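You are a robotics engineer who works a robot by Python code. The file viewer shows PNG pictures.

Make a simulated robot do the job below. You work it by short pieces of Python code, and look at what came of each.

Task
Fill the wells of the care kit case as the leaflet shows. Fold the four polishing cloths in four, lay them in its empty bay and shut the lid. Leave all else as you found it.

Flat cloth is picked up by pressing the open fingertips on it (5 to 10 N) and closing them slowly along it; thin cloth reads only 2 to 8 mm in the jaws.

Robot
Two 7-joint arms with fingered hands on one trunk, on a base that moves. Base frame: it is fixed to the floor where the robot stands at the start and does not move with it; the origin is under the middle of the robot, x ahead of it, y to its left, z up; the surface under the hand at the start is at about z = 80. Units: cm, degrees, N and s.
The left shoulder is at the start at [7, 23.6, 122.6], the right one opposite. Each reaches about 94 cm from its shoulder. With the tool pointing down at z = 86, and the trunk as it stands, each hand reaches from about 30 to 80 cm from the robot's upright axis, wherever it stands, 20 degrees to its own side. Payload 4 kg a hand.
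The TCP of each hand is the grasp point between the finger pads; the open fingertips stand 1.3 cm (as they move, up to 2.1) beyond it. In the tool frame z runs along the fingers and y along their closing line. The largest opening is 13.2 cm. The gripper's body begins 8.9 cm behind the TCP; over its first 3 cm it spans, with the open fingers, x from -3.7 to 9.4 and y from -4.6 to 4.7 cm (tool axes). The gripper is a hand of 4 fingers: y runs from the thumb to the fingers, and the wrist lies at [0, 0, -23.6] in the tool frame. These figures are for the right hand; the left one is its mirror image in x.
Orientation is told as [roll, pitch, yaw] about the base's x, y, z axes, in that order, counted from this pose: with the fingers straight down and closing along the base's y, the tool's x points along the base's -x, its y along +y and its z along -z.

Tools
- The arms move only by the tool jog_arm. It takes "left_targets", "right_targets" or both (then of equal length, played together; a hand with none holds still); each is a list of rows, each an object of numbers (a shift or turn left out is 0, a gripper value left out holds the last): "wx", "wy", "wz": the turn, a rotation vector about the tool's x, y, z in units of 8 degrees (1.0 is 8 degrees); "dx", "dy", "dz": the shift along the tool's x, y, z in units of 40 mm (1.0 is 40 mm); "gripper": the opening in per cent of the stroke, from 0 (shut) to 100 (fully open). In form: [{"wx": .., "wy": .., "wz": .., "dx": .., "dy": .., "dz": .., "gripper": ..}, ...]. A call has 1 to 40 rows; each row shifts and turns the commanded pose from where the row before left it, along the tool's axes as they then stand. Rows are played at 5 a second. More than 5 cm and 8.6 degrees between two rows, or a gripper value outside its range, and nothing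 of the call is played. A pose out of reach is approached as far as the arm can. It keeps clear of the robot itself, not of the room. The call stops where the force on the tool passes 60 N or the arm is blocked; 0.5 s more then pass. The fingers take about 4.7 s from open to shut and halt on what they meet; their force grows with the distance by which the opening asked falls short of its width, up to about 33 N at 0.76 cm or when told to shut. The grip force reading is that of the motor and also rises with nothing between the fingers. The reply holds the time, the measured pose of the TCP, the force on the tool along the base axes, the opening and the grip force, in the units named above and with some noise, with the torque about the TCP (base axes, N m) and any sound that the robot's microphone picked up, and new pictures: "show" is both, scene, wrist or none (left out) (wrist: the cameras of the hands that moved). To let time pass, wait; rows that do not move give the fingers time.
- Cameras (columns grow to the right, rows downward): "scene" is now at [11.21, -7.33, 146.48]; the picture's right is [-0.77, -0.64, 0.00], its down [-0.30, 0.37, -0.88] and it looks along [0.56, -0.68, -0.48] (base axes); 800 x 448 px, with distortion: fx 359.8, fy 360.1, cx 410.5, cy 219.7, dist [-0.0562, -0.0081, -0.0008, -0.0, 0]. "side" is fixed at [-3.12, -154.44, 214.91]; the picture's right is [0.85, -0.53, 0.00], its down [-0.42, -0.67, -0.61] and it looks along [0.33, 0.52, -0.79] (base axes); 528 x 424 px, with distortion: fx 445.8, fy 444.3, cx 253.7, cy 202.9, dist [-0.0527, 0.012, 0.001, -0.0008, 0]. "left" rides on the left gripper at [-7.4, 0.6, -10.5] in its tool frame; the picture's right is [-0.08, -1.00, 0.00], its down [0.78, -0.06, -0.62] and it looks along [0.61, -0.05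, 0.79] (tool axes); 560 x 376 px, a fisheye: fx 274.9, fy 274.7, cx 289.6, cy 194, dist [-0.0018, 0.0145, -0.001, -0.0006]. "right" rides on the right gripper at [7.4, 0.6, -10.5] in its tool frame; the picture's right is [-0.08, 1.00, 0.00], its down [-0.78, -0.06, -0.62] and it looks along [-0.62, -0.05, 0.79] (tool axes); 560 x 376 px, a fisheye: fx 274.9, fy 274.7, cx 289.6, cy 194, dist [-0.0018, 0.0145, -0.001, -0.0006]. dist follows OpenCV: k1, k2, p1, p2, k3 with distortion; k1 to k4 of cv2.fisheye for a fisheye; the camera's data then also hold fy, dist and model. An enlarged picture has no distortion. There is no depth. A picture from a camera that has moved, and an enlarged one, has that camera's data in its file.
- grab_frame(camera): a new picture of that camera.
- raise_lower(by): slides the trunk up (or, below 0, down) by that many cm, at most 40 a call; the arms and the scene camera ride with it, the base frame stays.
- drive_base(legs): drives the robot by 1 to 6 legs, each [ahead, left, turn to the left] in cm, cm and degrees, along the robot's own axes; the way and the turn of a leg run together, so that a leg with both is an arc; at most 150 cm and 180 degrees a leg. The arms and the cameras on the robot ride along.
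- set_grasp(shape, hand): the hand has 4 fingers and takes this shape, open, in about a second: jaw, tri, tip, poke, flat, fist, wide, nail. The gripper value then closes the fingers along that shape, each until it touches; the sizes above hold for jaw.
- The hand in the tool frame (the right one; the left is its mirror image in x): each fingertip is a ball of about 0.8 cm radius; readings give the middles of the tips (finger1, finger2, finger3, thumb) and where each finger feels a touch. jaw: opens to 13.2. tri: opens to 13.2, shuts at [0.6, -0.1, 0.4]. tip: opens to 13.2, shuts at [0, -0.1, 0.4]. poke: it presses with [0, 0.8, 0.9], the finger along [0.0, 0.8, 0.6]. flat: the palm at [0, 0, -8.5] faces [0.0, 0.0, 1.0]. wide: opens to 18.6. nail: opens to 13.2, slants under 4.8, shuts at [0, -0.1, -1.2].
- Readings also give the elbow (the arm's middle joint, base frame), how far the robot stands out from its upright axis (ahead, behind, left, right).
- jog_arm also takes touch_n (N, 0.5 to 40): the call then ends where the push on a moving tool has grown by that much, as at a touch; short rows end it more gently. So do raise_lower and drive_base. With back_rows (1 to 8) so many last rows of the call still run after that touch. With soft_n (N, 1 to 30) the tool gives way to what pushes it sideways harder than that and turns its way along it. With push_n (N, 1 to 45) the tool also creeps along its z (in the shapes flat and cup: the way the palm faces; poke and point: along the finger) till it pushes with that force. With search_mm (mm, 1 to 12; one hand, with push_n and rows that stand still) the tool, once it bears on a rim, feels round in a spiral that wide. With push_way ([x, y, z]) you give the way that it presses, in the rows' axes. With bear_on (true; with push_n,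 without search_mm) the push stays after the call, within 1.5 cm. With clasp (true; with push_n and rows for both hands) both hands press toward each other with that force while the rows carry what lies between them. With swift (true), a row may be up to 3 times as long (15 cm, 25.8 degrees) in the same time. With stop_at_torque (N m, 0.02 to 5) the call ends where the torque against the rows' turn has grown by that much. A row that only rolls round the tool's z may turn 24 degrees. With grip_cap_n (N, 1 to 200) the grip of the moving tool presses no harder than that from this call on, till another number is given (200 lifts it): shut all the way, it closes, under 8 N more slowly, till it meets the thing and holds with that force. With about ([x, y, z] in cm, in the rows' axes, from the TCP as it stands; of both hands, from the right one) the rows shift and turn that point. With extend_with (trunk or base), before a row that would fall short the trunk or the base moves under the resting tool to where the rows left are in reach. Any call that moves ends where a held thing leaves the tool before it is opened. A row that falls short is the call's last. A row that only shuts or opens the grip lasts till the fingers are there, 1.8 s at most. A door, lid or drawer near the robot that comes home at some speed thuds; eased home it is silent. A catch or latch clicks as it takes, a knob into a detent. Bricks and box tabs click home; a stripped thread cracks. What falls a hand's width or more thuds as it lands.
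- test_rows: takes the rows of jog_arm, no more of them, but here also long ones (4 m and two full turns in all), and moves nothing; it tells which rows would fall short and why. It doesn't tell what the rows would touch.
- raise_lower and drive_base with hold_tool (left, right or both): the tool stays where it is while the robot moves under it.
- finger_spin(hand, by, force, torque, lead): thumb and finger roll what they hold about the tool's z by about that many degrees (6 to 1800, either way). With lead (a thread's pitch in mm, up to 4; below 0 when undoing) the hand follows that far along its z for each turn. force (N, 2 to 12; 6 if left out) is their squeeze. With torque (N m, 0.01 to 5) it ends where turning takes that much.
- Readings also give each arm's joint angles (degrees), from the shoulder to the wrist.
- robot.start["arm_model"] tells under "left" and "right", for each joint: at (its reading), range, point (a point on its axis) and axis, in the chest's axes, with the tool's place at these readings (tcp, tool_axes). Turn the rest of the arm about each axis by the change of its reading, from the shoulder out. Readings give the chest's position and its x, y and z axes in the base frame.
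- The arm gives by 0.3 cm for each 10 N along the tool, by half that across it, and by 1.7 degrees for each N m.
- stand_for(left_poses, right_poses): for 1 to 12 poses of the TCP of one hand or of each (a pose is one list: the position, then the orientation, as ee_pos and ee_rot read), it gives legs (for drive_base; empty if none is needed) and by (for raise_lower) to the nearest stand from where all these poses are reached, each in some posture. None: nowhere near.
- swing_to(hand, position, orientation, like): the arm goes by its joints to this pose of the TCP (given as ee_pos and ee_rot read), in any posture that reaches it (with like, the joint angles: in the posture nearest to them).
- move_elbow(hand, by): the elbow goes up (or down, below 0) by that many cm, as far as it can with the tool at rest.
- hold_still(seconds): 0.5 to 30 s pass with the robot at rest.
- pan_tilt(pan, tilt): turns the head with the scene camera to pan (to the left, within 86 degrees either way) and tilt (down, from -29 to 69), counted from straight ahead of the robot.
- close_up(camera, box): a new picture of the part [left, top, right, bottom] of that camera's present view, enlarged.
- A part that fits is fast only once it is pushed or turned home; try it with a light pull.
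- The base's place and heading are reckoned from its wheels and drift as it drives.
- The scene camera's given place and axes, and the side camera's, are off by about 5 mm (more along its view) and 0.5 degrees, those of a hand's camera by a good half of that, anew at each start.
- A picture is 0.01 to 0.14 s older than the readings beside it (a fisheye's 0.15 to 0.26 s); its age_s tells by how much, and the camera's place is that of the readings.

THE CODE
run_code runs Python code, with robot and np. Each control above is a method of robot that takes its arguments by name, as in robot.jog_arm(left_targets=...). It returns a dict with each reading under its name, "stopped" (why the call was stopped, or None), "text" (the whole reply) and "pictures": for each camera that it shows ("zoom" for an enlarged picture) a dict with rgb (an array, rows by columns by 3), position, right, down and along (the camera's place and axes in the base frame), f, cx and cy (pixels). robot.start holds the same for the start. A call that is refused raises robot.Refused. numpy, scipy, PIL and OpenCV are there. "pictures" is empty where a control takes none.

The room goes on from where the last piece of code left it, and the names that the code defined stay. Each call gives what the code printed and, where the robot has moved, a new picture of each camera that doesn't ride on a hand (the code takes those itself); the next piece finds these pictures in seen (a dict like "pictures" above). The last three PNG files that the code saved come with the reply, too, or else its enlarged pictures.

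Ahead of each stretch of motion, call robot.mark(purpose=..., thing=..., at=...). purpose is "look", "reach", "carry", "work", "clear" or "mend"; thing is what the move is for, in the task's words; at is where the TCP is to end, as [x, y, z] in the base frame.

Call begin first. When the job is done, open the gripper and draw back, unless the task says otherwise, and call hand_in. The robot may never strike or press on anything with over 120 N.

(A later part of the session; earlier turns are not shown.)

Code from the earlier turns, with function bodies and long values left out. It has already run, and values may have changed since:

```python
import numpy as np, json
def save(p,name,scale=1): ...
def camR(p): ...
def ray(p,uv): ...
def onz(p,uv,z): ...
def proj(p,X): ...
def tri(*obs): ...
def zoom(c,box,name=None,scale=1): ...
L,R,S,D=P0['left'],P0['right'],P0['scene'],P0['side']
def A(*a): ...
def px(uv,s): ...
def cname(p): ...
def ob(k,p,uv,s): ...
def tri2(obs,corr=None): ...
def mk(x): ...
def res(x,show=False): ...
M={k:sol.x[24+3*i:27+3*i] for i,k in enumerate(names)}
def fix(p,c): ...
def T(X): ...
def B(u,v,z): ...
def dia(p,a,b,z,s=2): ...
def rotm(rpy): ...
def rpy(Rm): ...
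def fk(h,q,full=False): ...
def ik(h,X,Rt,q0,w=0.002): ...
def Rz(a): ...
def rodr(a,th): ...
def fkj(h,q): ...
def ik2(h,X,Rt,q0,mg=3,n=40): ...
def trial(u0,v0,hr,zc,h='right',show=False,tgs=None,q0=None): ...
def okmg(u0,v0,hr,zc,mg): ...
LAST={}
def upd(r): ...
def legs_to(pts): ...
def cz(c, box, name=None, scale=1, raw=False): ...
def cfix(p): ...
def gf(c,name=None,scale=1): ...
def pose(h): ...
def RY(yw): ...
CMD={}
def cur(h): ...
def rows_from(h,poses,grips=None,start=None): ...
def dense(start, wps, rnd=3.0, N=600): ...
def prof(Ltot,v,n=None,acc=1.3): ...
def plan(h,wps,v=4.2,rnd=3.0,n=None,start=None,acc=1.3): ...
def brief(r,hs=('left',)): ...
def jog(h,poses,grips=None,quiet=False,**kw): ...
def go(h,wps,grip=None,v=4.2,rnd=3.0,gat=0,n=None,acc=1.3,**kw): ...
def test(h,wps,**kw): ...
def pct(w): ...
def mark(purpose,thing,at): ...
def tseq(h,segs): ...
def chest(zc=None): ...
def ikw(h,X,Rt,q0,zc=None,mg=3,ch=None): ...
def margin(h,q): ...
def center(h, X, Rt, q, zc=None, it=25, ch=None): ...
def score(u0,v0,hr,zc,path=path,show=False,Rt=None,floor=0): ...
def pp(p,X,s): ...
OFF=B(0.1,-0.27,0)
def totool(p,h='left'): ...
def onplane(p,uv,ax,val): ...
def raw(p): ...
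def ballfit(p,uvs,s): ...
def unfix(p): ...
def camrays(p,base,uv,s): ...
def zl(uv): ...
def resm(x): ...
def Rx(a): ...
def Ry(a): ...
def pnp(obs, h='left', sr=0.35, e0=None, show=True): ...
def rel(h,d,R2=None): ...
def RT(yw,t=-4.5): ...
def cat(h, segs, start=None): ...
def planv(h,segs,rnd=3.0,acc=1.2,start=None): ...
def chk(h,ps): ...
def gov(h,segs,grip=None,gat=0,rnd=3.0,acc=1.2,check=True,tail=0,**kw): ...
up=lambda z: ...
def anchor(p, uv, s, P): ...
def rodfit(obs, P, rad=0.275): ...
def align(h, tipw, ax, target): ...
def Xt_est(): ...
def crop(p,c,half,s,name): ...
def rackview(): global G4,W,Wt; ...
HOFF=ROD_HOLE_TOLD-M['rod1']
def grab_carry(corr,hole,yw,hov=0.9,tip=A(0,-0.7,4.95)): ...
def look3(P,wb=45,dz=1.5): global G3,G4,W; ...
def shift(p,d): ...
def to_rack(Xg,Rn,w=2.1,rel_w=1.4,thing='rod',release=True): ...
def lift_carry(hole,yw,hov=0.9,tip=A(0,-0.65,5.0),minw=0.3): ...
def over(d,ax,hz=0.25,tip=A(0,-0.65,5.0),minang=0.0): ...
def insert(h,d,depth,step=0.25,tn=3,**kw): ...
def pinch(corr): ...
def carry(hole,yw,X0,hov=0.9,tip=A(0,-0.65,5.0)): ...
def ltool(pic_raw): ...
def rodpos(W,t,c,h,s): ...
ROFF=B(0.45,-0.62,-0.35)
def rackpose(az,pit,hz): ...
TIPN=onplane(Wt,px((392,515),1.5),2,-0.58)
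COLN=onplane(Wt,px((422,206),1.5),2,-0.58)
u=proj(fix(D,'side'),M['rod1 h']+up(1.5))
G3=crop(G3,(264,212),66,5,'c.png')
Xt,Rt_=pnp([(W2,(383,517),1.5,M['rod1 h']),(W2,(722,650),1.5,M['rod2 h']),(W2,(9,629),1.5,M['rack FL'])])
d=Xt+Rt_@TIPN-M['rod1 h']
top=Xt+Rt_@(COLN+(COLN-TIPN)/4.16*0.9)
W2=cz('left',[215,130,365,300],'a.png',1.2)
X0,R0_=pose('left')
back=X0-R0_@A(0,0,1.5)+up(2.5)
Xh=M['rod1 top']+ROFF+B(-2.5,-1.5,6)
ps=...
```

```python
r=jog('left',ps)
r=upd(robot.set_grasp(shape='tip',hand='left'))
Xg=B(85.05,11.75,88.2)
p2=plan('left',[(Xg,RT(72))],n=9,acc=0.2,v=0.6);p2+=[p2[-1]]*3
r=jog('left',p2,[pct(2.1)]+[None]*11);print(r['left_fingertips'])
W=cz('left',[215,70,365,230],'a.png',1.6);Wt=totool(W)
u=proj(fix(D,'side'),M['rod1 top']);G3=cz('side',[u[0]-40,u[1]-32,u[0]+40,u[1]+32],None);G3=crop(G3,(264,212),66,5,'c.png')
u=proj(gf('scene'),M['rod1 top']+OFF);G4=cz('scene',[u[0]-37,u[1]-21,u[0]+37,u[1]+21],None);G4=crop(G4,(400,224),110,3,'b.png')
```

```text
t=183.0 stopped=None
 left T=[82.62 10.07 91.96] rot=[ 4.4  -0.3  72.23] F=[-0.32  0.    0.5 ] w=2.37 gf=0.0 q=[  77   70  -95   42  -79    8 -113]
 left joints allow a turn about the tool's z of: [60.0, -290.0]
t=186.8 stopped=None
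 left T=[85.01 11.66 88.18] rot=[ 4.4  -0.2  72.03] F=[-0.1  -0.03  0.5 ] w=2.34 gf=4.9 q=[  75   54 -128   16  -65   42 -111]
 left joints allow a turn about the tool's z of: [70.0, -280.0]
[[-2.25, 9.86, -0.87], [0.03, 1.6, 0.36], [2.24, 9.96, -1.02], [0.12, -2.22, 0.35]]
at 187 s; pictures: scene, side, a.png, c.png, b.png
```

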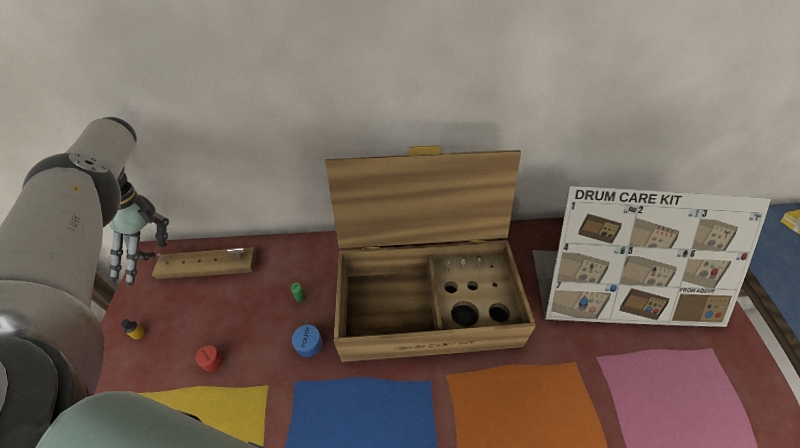

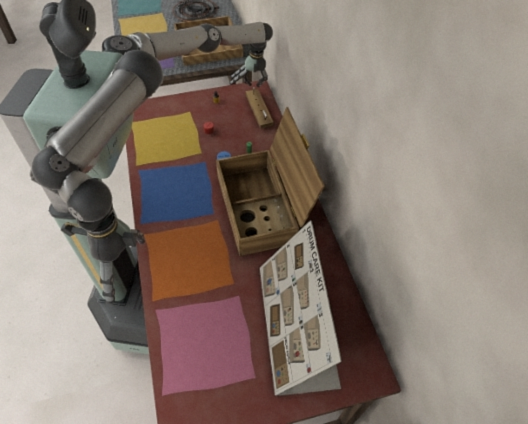

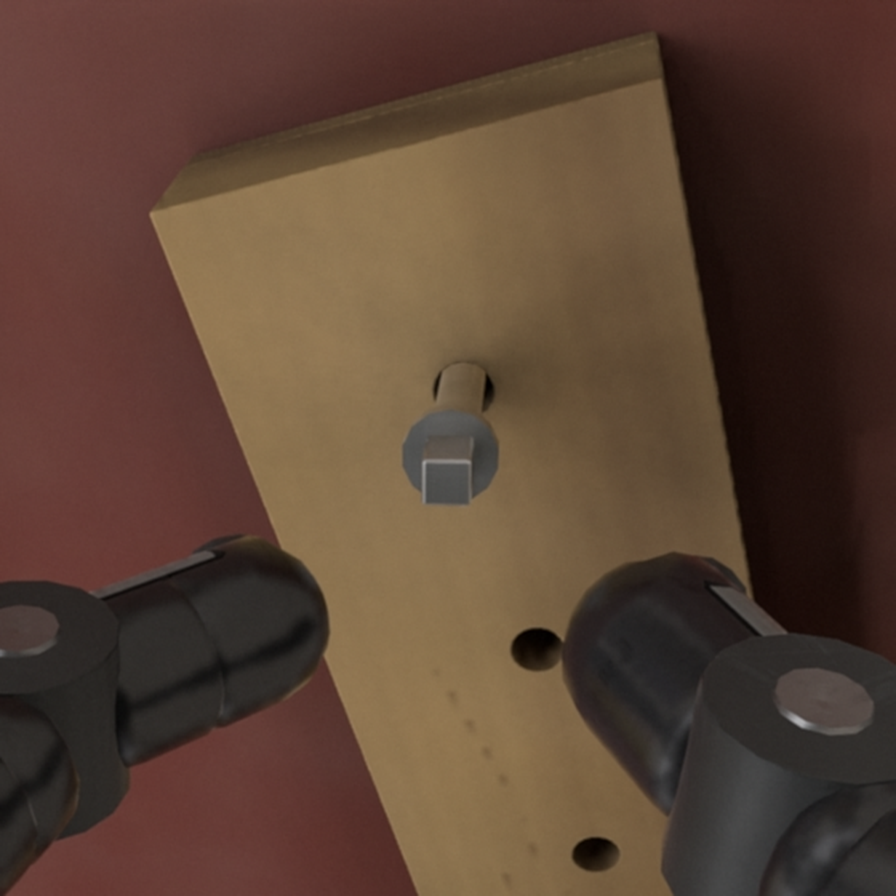

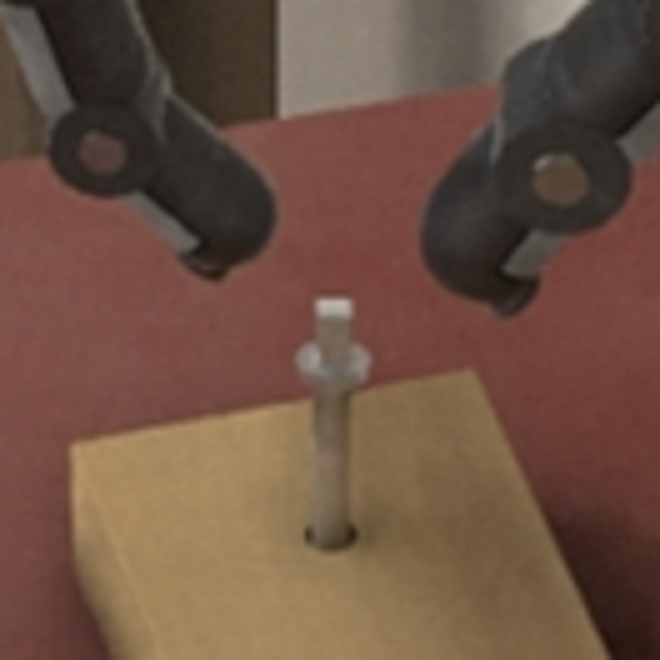

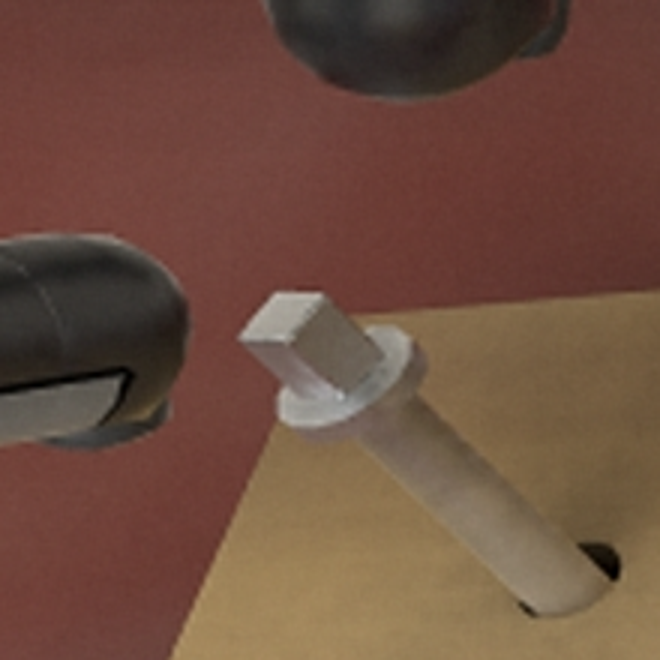

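```python
Xt,Rt_=pnp([(W,(464,389),1.6,M['rod1 h']),(W,(537,649),1.6,M['rod2 h']),(W,(596,854),1.6,M['rod3 h']),(W,(151,214),1.6,M['rack FL']),(W,(663,79),1.6,M['rack BL'])])
Wt=totool(W);Wm=dict(Wt);Wm['position']=Xt+Rt_@Wt['position']
for k in('right','down','along'): Wm[k]=Rt_@Wt[k]
top,e=tri((Wm,px((447,482),1.6)),(anchor(G3,(331,536),5,M['rod1 h']),px((334,309),5)),(anchor(G4,(567,579),3,M['rod1 h']),px((284,316),3)))
axr=top-M['rod1 h'];axr/=np.linalg.norm(axr)
print(T(top),e,'lean',np.degrees(T(axr)[:2]),'in tool',Rt_.T@(top-Xt),np.degrees(Rt_.T@axr))
topw=pose('left')[0]+(top-Xt);Xc,Rc=cur('left');bias=Xc-pose('left')[0]
for ln in (7,5,3,0):
    Rn=RY(71)@Ry(ln)@Rx(-4.5);Xg=topw-Rn@A(0.02,-0.15,-0.04)+bias
    print(ln,chk('left',[(Xg+up(0.7),Rn),(Xg,Rn),(Xg+axr*2.6,Rn)]))
```

```text
true-told [-0.41  0.63  0.41] rot [ 0.12  0.04 -0.17] rms 0.39 sd [0.03 0.04 0.06]
[84.92 12.81 86.27] [0.01, 0.02, 0.02] lean [3.05 9.06] in tool [-0.59 -0.32  2.3 ] [ -9.83   4.35 -56.28]
3 rows: left hand would fall short: row 1 (row 1: joint 3 at its end (1 is at the shoulder); short by 0.6 cm and 2.0 degrees; another posture of the arm reaches the last pose; with extend_with the robot looks for a place from which the rows are in reach)
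7 False
5 True
3 True
0 True
at 187 s; pictures: scene, side
```

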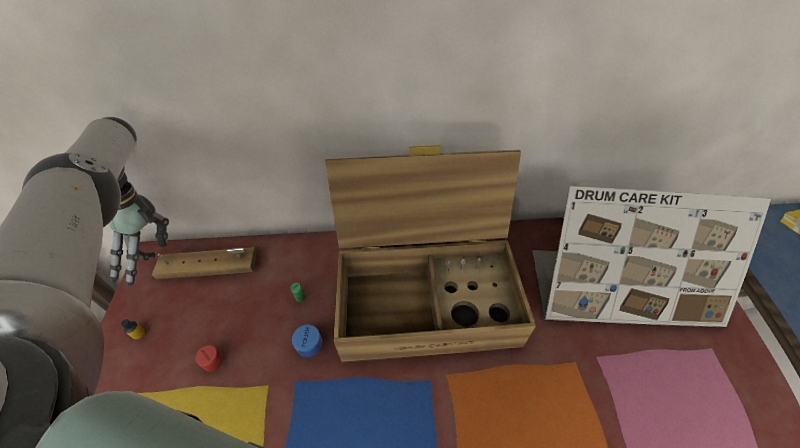

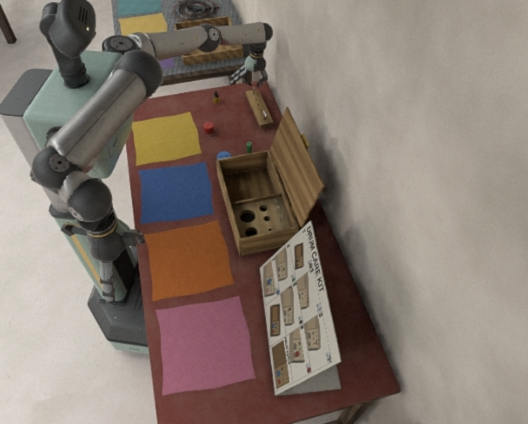

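```python
Rn=RY(71)@Ry(3.5)@Rx(-4.5);Xg=topw-Rn@A(-0.02,-0.15,-0.04)+bias
r=gov('left',[(Xg+up(0.9),Rn,0.8),(Xg,Rn,0.5)],rnd=0.4,acc=0.5,tail=2)
W=cz('left',[215,70,365,230],'a.png',1.6);Wt=totool(W);print(r['left_fingertips'])
u=proj(fix(D,'side'),M['rod1 top']);G3=cz('side',[u[0]-40,u[1]-32,u[0]+40,u[1]+32],None);G3=crop(G3,(264,212),66,5,'c.png')
```

```text
t=188.5 stopped=None
 left T=[85.19 12.26 85.79] rot=[ 4.5   3.1  70.93] F=[0.2  0.38 0.5 ] w=2.08 gf=0.0 q=[  70   52 -146   14  -43   61  -92]
 left joints allow a turn about the tool's z of: [80.0, -260.0]
[[-2.22, 10.24, -1.16], [-0.06, 1.78, 0.5], [2.34, 10.12, -1.23], [0.01, -1.93, 0.39]]
at 189 s; pictures: scene, side, a.png, c.png
```

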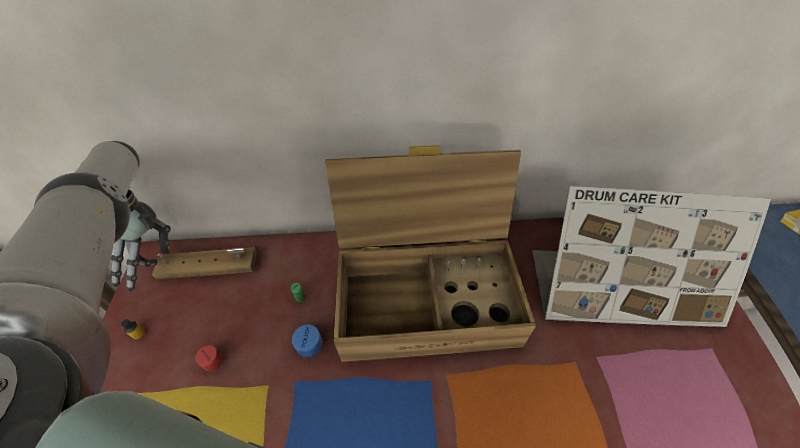

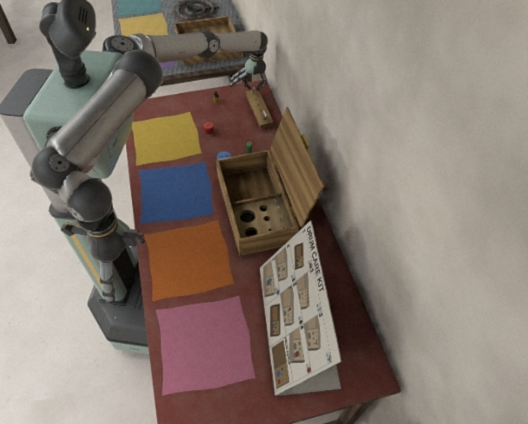

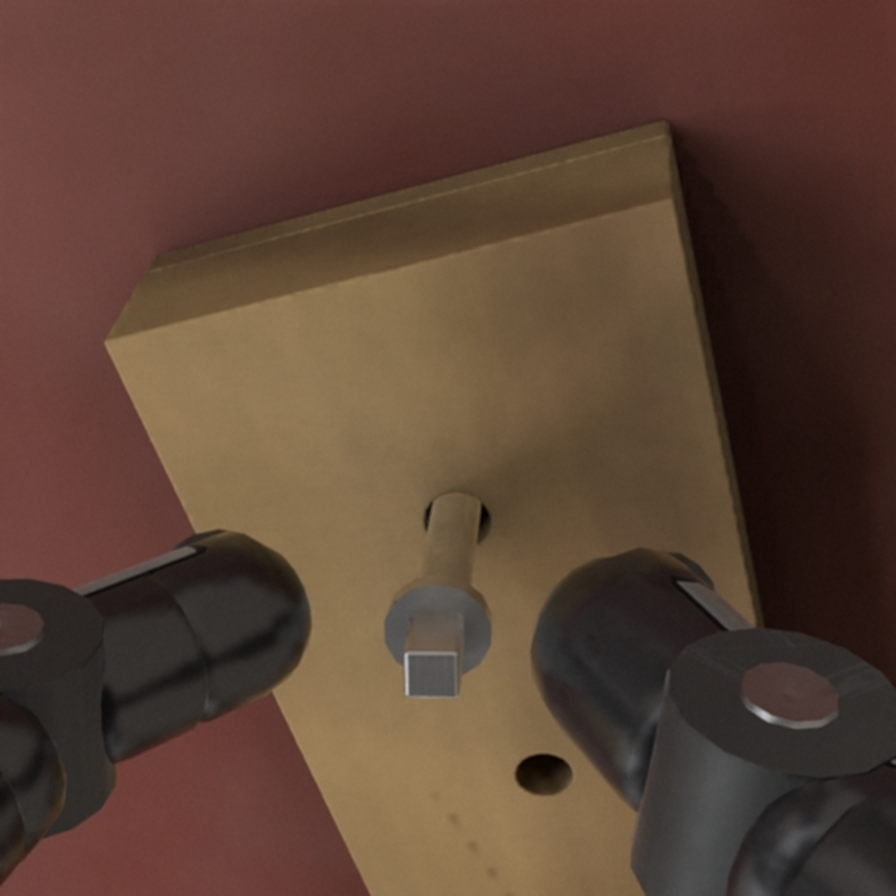

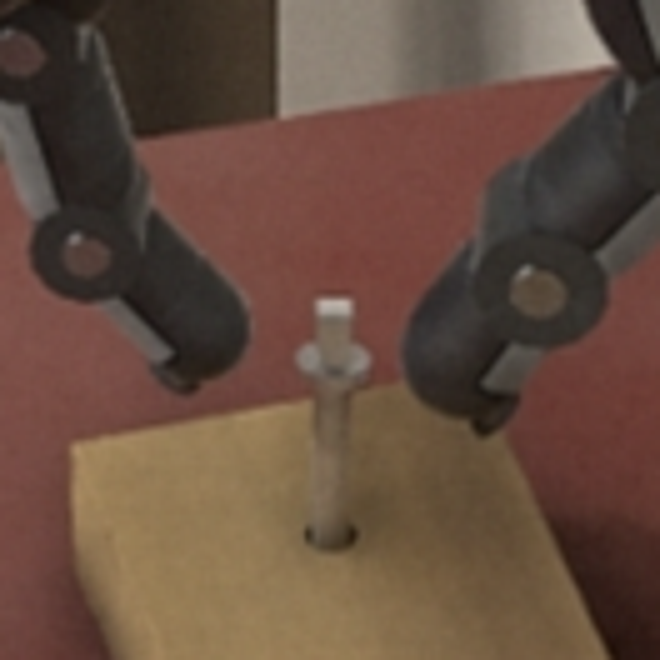

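```python
Xt,Rt_=pnp([(W,(457,519),1.6,M['rod1 h']),(W,(544,774),1.6,M['rod2 h']),(W,(432,674),1.6,top),(W,(105,343),1.6,M['rack FL']),(W,(673,197),1.6,M['rack BL'])])
tp=Rt_.T@(top-Xt);print(tp)
r=pinch(np.clip(tp-A(-0.02,-0.15,-0.04),-0.2,0.2))
X0,Rc0=cur('left')
if r['left_width']>0.33 and 'left_touch' in r:
    r=gov('left',[(X0+axr*2.6,Rc0,0.8)],acc=0.8,check=False,tail=2)
Wk=cz('left',[245,130,335,220],'a.png',1.4);print(r['left_fingertips'])
u=proj(fix(D,'side'),M['rod1 top']+up(1.5));G3=cz('side',[u[0]-40,u[1]-32,u[0]+40,u[1]+32],None);G3=crop(G3,(264,212),66,5,'c.png')
```

```text
true-told [-0.47  0.67  0.39] rot [ 0.05  0.14 -0.1 ] rms 0.34 sd [0.02 0.04 0.05]
[ 0.05 -0.21 -0.11]
t=190.7 stopped=None
 left T=[85.23 12.19 85.95] rot=[ 4.4   3.1  70.93] F=[ 0.44 -0.07  2.7 ] w=0.42 gf=5.0 q=[  70   52 -146   15  -44   61  -92]
 left_touch: [-, [-0.03, 0.33, 0.58], -, [0.16, -0.58, 0.81]]
 left joints allow a turn about the tool's z of: [80.0, -260.0]
t=192.3 stopped=None
 left T=[85.35 12.53 88.43] rot=[ 4.3   3.6  70.93] F=[0.29 0.09 0.3 ] w=0.32 gf=7.6 q=[  72   51 -147   11  -49   64  -98]
 left_touch: [-, [-0.02, 0.33, 0.62], -, [0.16, -0.28, 0.59]]
 left joints allow a turn about the tool's z of: [70.0, -270.0]
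[[-2.3, 7.97, 0.36], [0.03, 0.75, 0.54], [2.28, 7.94, 0.41], [-0.03, -0.96, 0.26]]
at 192 s; pictures: scene, side, a.png, c.png
```

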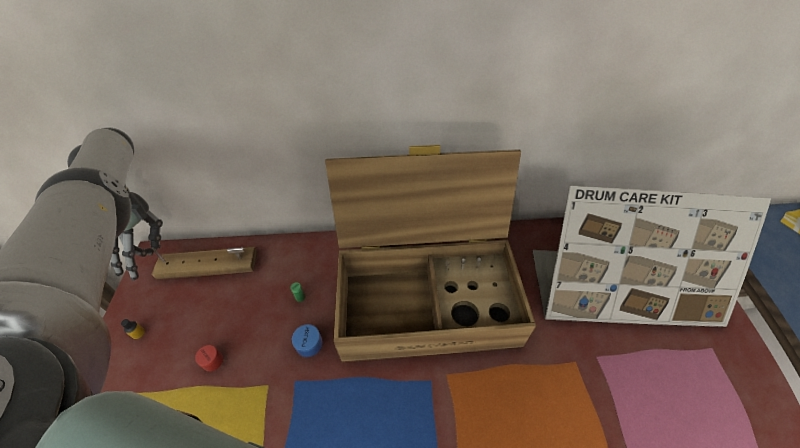

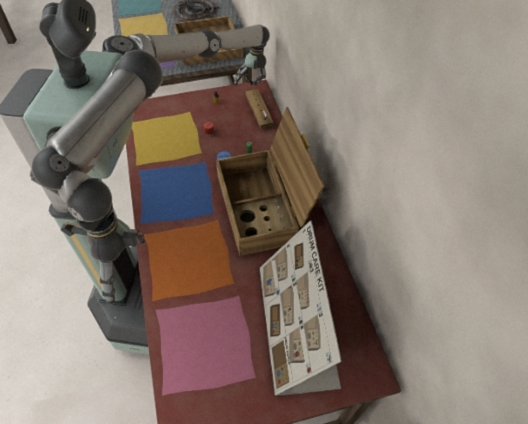

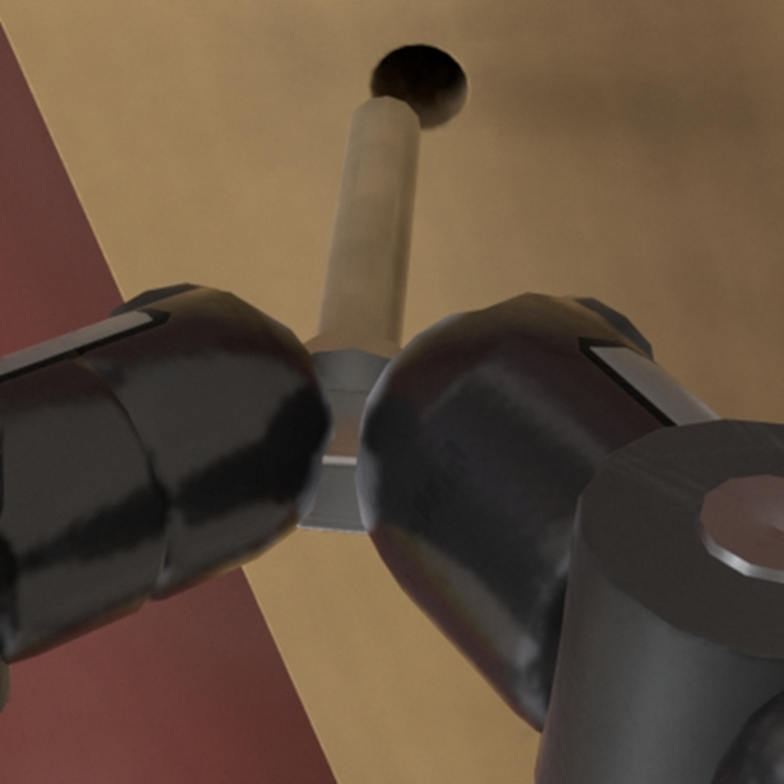

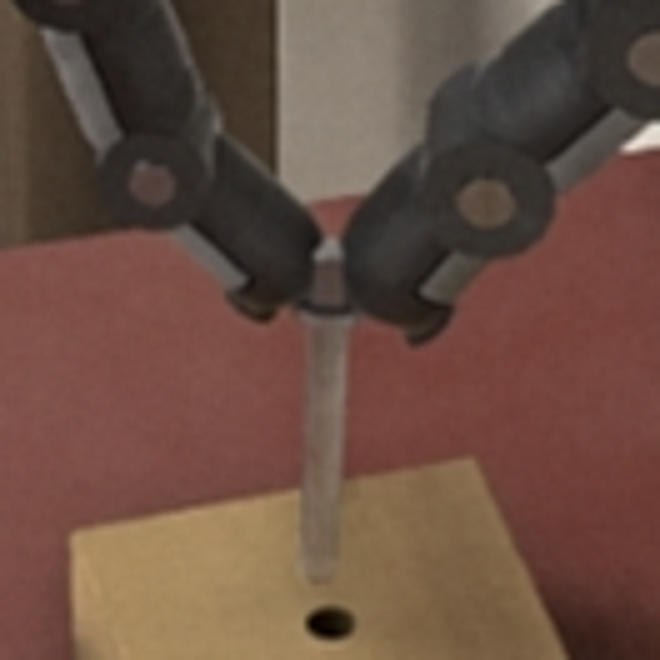

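```python
tipt=A(0.45,-0.3,5.0)
X0,Rc0=cur('left');Rn=RY(119)@Ry(-5.3)@Rx(-3.2);Xh=M['rod4']+HOFF+up(0.9)-Rn@tipt
mark('carry','rod',Xh-up(2.6))
r=gov('left',[(X0+B(-1,-1.5,3),RT(75),2.5),(B(76,-13,96),RT(90),3.6),(B(73,-30,97.5),RT(105),3.6),(B(74,-59,97.5),Rn,3.6),(Xh+up(3.5),Rn,2.5),(Xh,Rn,1.2)],rnd=[2,4,4,3,1.5],acc=0.8,tail=2);print(r['left_fingertips'])
look3(M['rod4'])
```

```text
t=199.8 stopped=None
 left T=[ 75.94 -66.21  92.11] rot=[  3.    -5.3  118.93] F=[0.1  0.03 0.3 ] w=0.22 gf=2.8 q=[  89  -18 -140   30  -64   45   18]
 left_touch: [-, [0.01, 0.23, 0.49], -, [0.0, -0.3, 0.4]]
 left joints allow a turn about the tool's z of: [200.0, -160.0]
[[-2.37, 8.94, -0.23], [-0.02, 0.89, 0.49], [2.25, 8.87, -0.26], [-0.03, -0.96, 0.26]]
at 200 s; pictures: scene, side, a.png, b.png, c.png
```

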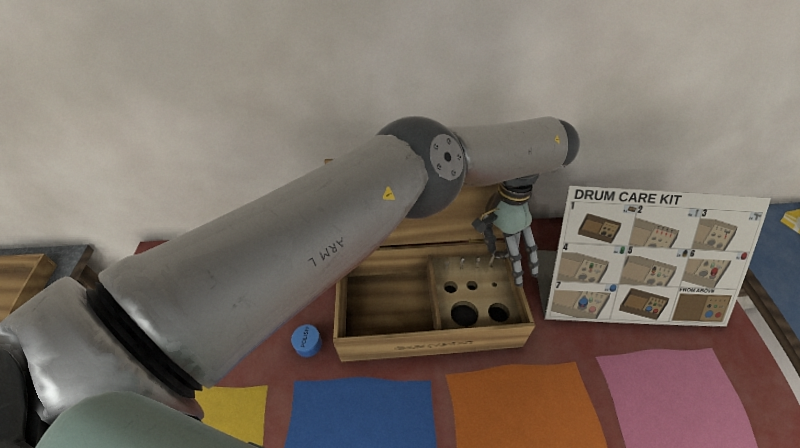

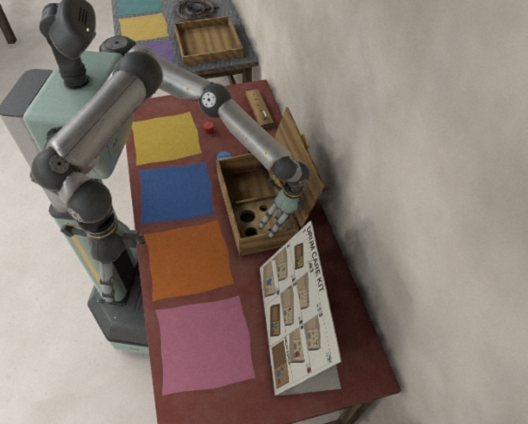

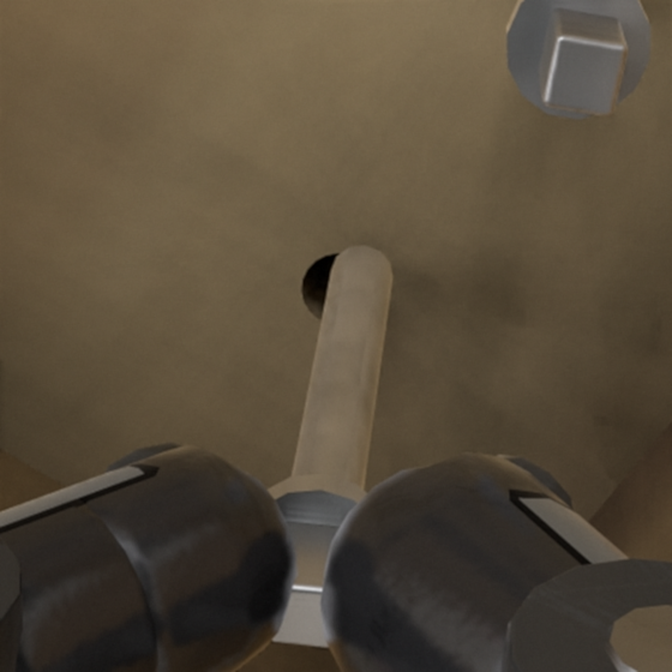

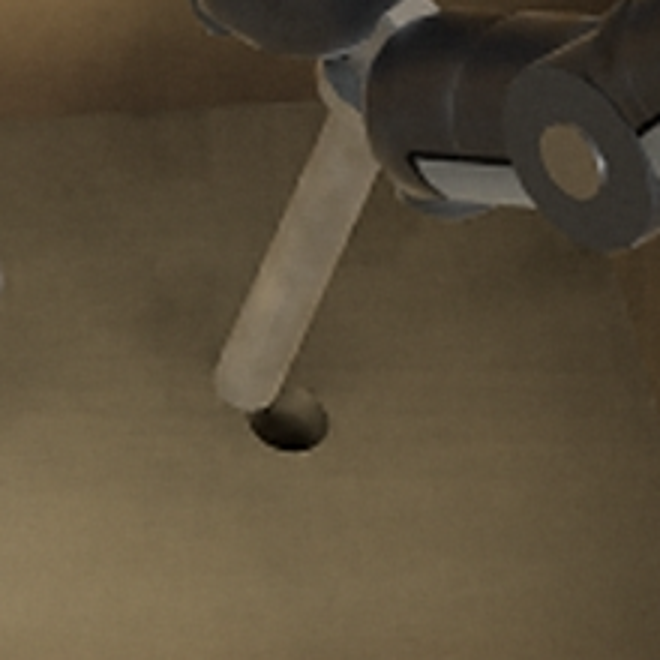

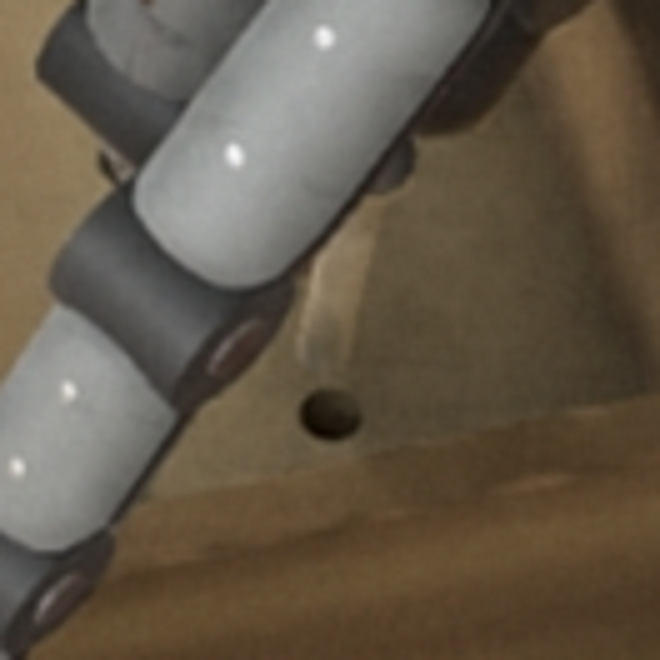

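```python
import inspect
d,ax=rodfit([(W,1.2,(339,288),(365,245),(330,475)),(G4,3,(289,418),(238,411),(345,160)),(G3,5,(330,414),(320,378),(343,250))],M['rod4'])
print(d,ax)
```

```text
tip-hole [0.01 0.41 0.49] lean deg (top toward u,v) [ 0.95 -5.14] rms 0.9
[0.13 0.39 0.49] [-0.01 -0.09  1.  ]
at 200 s; pictures: none, as the robot has not moved
```

```python
mark('carry','rod',pose('left')[0]-up(2.2))
r=over(d,ax,hz=0.25)
look3(M['rod4'])
```

```text
t=201.8 stopped=None
 left T=[ 75.8  -66.2   91.87] rot=[  4.8   -0.4  118.83] F=[-0.13  0.07  0.8 ] w=0.22 gf=3.6 q=[  91   -8 -125   44  -63   30   19]
 left_touch: [-, [-0.02, 0.15, 0.47], -, [0.01, -0.33, 0.37]]
 left joints allow a turn about the tool's z of: [210.0, -190.0]
at 202 s; pictures: scene, side, a.png, b.png, c.png
```

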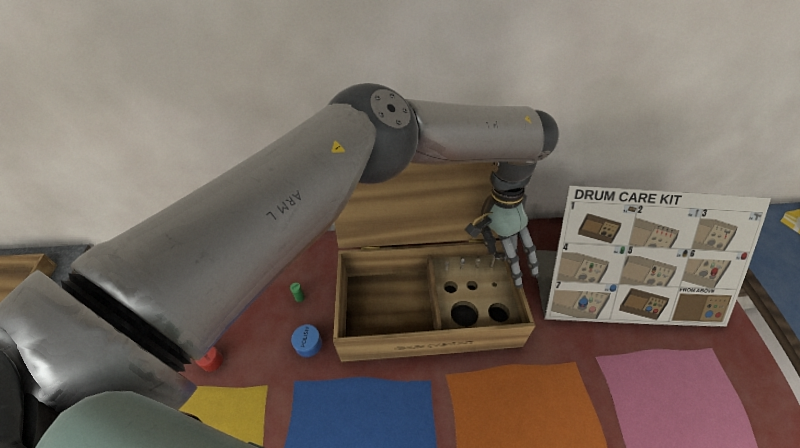

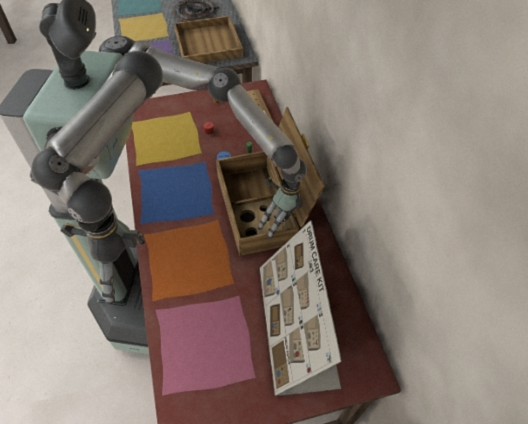

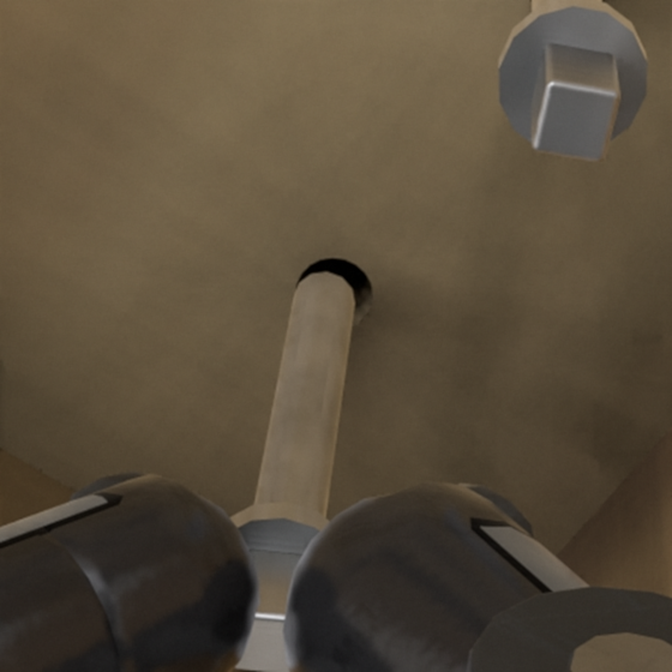

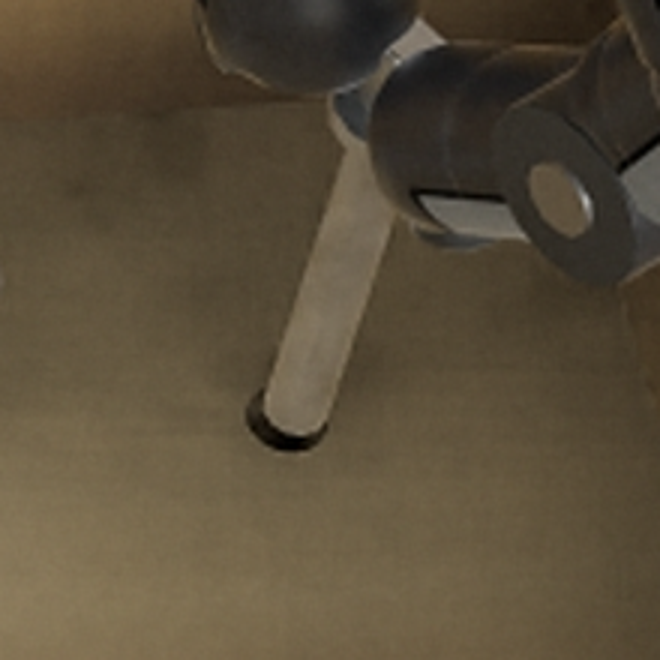

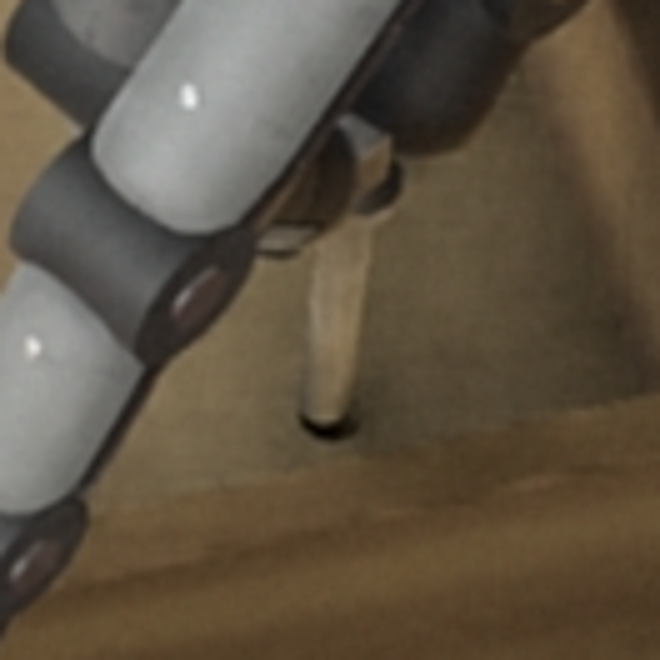

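```python
d,ax=rodfit([(W,1.2,(335,296),(327,271),(293,500)),(G4,3,(287,419),(291,436),(370,185)),(G3,5,(330,422),(326,423),(343,250))],M['rod4'])
print(d)
```

```text
tip-hole [-0.09  0.01  0.31] lean deg (top toward u,v) [ 0.67 -1.58] rms 2.17
[-0.09  0.04  0.31]
at 202 s; pictures: none, as the robot has not moved
```

```python
r=insert('left',d,2.0,tn=2.5)
look3(M['rod4'])
```

```text
t=204.7 stopped=stopped in row 11 (left hand): the force on the tool changed by as much as was asked; the commanded pose now lies on the row's line, as far along as the tool got
 left T=[ 75.95 -66.2   89.81] rot=[  4.7   -0.4  118.83] F=[0.   0.32 1.2 ] w=0.26 gf=4.8 q=[  88   -9 -127   41  -62   30   19]
 left_touch: [-, [-0.01, 0.18, 0.42], -, [0.04, -0.34, 0.5]]
 left joints allow a turn about the tool's z of: [210.0, -180.0]
 stopped in row 11 (left hand): the force on the tool changed by as much as was asked; the commanded pose now lies on the row's line, as far along as the tool got
depth reached 1.75
at 205 s; pictures: scene, side, a.png, b.png, c.png
```

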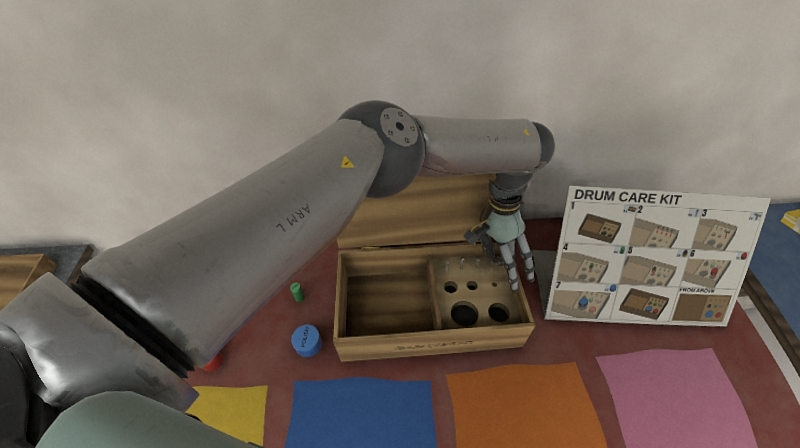

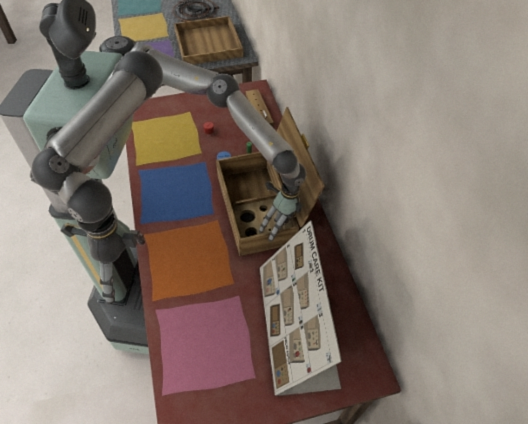

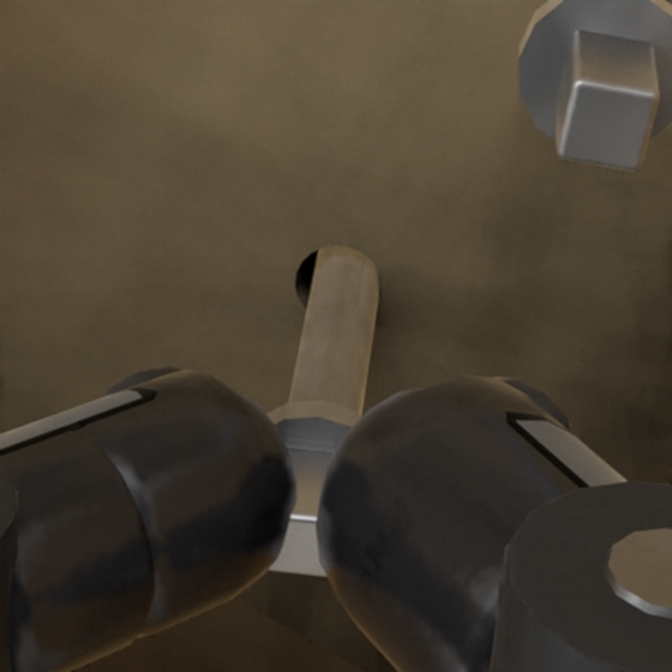

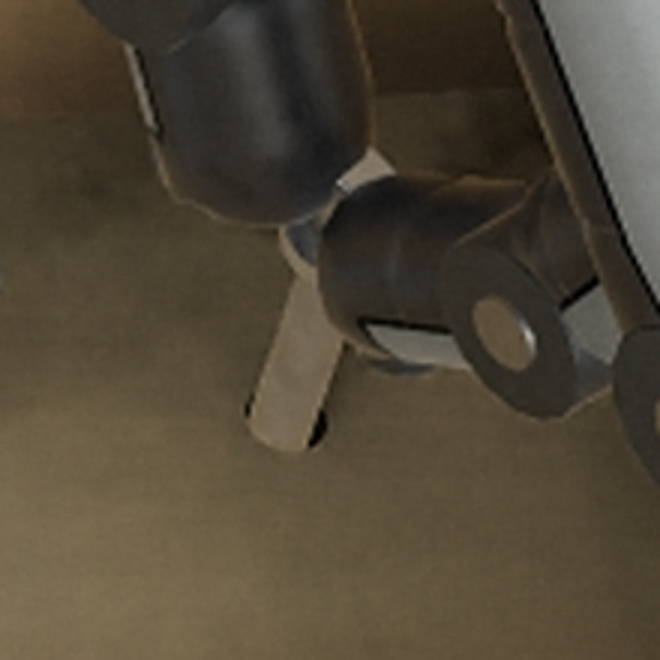

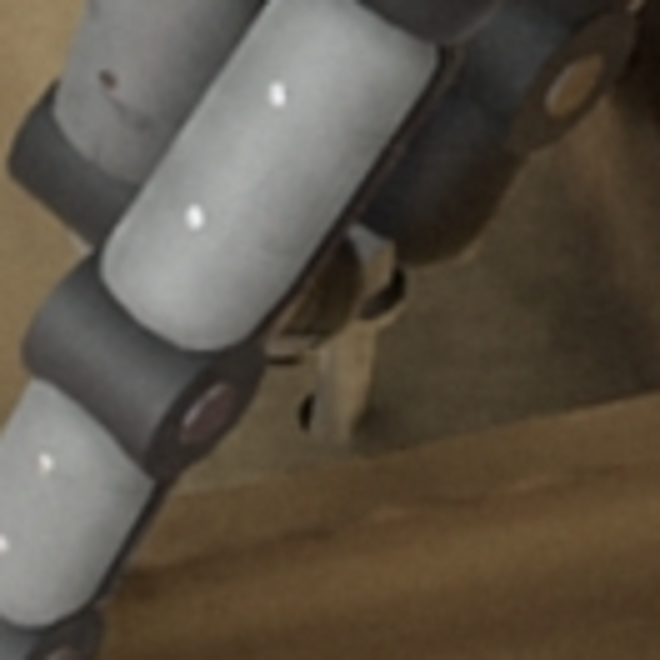

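```python
for k,v in M.items(): print(k,np.round(T(v),2))
print('ROFF',T(ROFF),'HOFF',T(HOFF),'OFF',T(OFF))
try: print('Xg',T(Xg))
except Exception as e: print(e)
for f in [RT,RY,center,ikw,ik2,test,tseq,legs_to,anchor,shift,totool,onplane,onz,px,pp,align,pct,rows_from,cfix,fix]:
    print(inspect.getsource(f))
print({k:v for k,v in LAST.items() if k not in('text','pictures')})
```

```text
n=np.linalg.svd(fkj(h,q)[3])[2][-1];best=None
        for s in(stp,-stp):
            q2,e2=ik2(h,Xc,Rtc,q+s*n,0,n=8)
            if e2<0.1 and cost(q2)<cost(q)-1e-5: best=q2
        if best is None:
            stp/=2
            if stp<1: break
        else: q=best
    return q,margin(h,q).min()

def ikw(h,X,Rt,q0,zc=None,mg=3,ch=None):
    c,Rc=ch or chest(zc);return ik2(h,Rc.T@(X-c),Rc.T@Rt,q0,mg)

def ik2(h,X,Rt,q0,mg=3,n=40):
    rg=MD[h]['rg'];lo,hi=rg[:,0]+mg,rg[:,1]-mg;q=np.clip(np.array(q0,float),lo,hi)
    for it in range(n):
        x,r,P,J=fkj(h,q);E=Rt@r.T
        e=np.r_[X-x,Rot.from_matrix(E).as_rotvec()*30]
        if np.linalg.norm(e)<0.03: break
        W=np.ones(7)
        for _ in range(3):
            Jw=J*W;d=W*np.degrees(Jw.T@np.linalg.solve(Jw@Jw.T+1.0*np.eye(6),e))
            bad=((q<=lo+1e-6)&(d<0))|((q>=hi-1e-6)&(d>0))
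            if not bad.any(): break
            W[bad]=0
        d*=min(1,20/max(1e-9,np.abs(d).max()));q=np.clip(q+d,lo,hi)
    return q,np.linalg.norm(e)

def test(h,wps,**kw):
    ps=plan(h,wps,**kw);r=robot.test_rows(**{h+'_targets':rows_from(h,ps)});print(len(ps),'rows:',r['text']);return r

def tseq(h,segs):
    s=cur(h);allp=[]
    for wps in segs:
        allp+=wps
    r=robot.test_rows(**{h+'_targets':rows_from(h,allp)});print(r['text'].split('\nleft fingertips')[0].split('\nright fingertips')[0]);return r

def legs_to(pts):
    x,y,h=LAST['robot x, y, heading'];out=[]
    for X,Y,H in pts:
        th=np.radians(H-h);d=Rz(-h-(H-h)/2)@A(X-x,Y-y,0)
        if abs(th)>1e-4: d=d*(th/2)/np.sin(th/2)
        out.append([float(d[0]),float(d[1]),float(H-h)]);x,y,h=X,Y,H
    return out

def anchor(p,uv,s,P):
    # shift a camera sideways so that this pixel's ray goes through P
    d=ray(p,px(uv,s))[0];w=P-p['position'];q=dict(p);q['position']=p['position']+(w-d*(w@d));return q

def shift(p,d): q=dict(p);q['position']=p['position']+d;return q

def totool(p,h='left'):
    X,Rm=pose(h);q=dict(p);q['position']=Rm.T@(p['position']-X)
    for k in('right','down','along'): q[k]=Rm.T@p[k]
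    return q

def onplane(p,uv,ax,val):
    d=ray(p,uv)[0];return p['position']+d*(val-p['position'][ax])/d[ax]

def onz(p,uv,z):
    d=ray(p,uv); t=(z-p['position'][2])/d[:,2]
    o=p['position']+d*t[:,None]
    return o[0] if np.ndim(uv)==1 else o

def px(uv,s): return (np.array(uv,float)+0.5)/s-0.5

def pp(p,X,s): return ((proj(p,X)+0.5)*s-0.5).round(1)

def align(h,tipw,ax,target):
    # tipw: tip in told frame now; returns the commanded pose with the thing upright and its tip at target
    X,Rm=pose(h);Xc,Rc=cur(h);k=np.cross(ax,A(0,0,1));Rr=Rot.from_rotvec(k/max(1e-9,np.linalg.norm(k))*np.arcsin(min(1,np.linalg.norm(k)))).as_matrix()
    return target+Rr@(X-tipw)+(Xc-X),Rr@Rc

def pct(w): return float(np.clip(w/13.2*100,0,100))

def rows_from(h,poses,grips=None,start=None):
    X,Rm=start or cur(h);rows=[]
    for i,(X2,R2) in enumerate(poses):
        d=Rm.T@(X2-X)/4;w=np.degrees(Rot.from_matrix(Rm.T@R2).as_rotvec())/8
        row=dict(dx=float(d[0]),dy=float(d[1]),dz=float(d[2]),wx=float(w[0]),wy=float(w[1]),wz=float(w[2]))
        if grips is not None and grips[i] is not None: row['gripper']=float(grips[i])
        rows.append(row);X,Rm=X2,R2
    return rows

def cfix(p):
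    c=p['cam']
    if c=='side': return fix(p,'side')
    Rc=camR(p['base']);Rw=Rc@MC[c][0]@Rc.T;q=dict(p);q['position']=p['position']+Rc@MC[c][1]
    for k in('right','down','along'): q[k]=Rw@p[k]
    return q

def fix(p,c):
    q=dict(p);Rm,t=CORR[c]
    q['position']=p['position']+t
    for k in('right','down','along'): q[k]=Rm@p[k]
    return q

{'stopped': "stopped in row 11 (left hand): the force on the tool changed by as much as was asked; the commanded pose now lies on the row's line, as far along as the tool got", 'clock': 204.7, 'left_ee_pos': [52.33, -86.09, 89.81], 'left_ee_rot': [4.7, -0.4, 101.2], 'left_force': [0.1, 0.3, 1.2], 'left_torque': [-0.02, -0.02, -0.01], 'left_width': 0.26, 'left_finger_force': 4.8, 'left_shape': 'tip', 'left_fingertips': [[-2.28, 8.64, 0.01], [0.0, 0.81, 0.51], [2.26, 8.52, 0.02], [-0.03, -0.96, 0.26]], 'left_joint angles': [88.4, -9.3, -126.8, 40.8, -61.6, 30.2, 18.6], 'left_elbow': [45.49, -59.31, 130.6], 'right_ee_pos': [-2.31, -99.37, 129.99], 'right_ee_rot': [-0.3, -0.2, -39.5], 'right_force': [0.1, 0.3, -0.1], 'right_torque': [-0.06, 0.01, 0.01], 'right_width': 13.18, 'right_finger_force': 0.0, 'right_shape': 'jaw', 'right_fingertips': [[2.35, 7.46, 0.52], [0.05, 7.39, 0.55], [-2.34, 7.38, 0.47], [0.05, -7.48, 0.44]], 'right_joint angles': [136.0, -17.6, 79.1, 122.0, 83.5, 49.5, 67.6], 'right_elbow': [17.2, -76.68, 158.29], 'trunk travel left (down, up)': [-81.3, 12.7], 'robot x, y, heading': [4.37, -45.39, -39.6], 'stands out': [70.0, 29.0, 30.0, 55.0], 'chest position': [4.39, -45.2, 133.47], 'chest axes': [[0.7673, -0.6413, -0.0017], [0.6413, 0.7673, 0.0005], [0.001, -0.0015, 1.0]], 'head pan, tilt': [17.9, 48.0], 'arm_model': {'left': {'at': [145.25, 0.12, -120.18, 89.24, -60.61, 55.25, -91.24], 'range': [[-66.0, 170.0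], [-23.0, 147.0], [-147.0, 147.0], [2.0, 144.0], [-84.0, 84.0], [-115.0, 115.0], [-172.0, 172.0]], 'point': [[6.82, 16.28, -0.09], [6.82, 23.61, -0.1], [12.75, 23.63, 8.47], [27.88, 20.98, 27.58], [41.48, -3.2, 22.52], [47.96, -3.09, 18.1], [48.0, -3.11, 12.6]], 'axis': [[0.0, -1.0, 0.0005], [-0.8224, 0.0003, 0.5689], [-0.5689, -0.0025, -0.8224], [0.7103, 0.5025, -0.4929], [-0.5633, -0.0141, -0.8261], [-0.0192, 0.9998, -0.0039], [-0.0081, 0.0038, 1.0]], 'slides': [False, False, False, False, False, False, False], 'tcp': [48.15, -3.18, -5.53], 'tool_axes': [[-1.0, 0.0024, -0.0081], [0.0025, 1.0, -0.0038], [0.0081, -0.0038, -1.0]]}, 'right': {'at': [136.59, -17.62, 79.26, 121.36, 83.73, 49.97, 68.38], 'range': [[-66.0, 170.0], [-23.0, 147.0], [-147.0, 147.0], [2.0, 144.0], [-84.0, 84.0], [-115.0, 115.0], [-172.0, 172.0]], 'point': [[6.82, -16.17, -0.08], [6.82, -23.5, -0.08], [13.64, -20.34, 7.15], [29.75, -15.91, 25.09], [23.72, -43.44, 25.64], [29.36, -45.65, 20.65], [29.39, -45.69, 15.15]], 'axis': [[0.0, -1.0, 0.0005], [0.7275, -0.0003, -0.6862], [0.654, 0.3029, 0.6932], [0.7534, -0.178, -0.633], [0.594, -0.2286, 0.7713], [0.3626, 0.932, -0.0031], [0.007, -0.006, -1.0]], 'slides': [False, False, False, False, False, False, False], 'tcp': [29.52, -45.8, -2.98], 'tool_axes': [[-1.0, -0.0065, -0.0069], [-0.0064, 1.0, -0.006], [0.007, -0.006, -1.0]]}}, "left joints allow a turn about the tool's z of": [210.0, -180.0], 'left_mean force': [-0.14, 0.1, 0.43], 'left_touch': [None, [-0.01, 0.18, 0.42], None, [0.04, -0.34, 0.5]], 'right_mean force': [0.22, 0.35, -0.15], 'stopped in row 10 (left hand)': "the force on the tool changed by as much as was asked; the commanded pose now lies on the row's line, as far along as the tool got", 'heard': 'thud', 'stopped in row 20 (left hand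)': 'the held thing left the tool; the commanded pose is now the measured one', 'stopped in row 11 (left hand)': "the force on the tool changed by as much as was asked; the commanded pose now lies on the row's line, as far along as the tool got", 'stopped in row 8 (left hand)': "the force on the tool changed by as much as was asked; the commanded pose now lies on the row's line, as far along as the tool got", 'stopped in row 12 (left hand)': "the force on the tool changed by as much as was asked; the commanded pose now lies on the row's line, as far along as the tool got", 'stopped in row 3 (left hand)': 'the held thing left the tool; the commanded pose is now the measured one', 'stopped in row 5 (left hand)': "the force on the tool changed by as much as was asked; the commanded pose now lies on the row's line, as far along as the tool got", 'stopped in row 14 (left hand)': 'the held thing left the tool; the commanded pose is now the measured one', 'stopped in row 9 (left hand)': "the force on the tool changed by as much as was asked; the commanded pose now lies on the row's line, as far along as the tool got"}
at 205 s; pictures: none, as the robot has not moved
```

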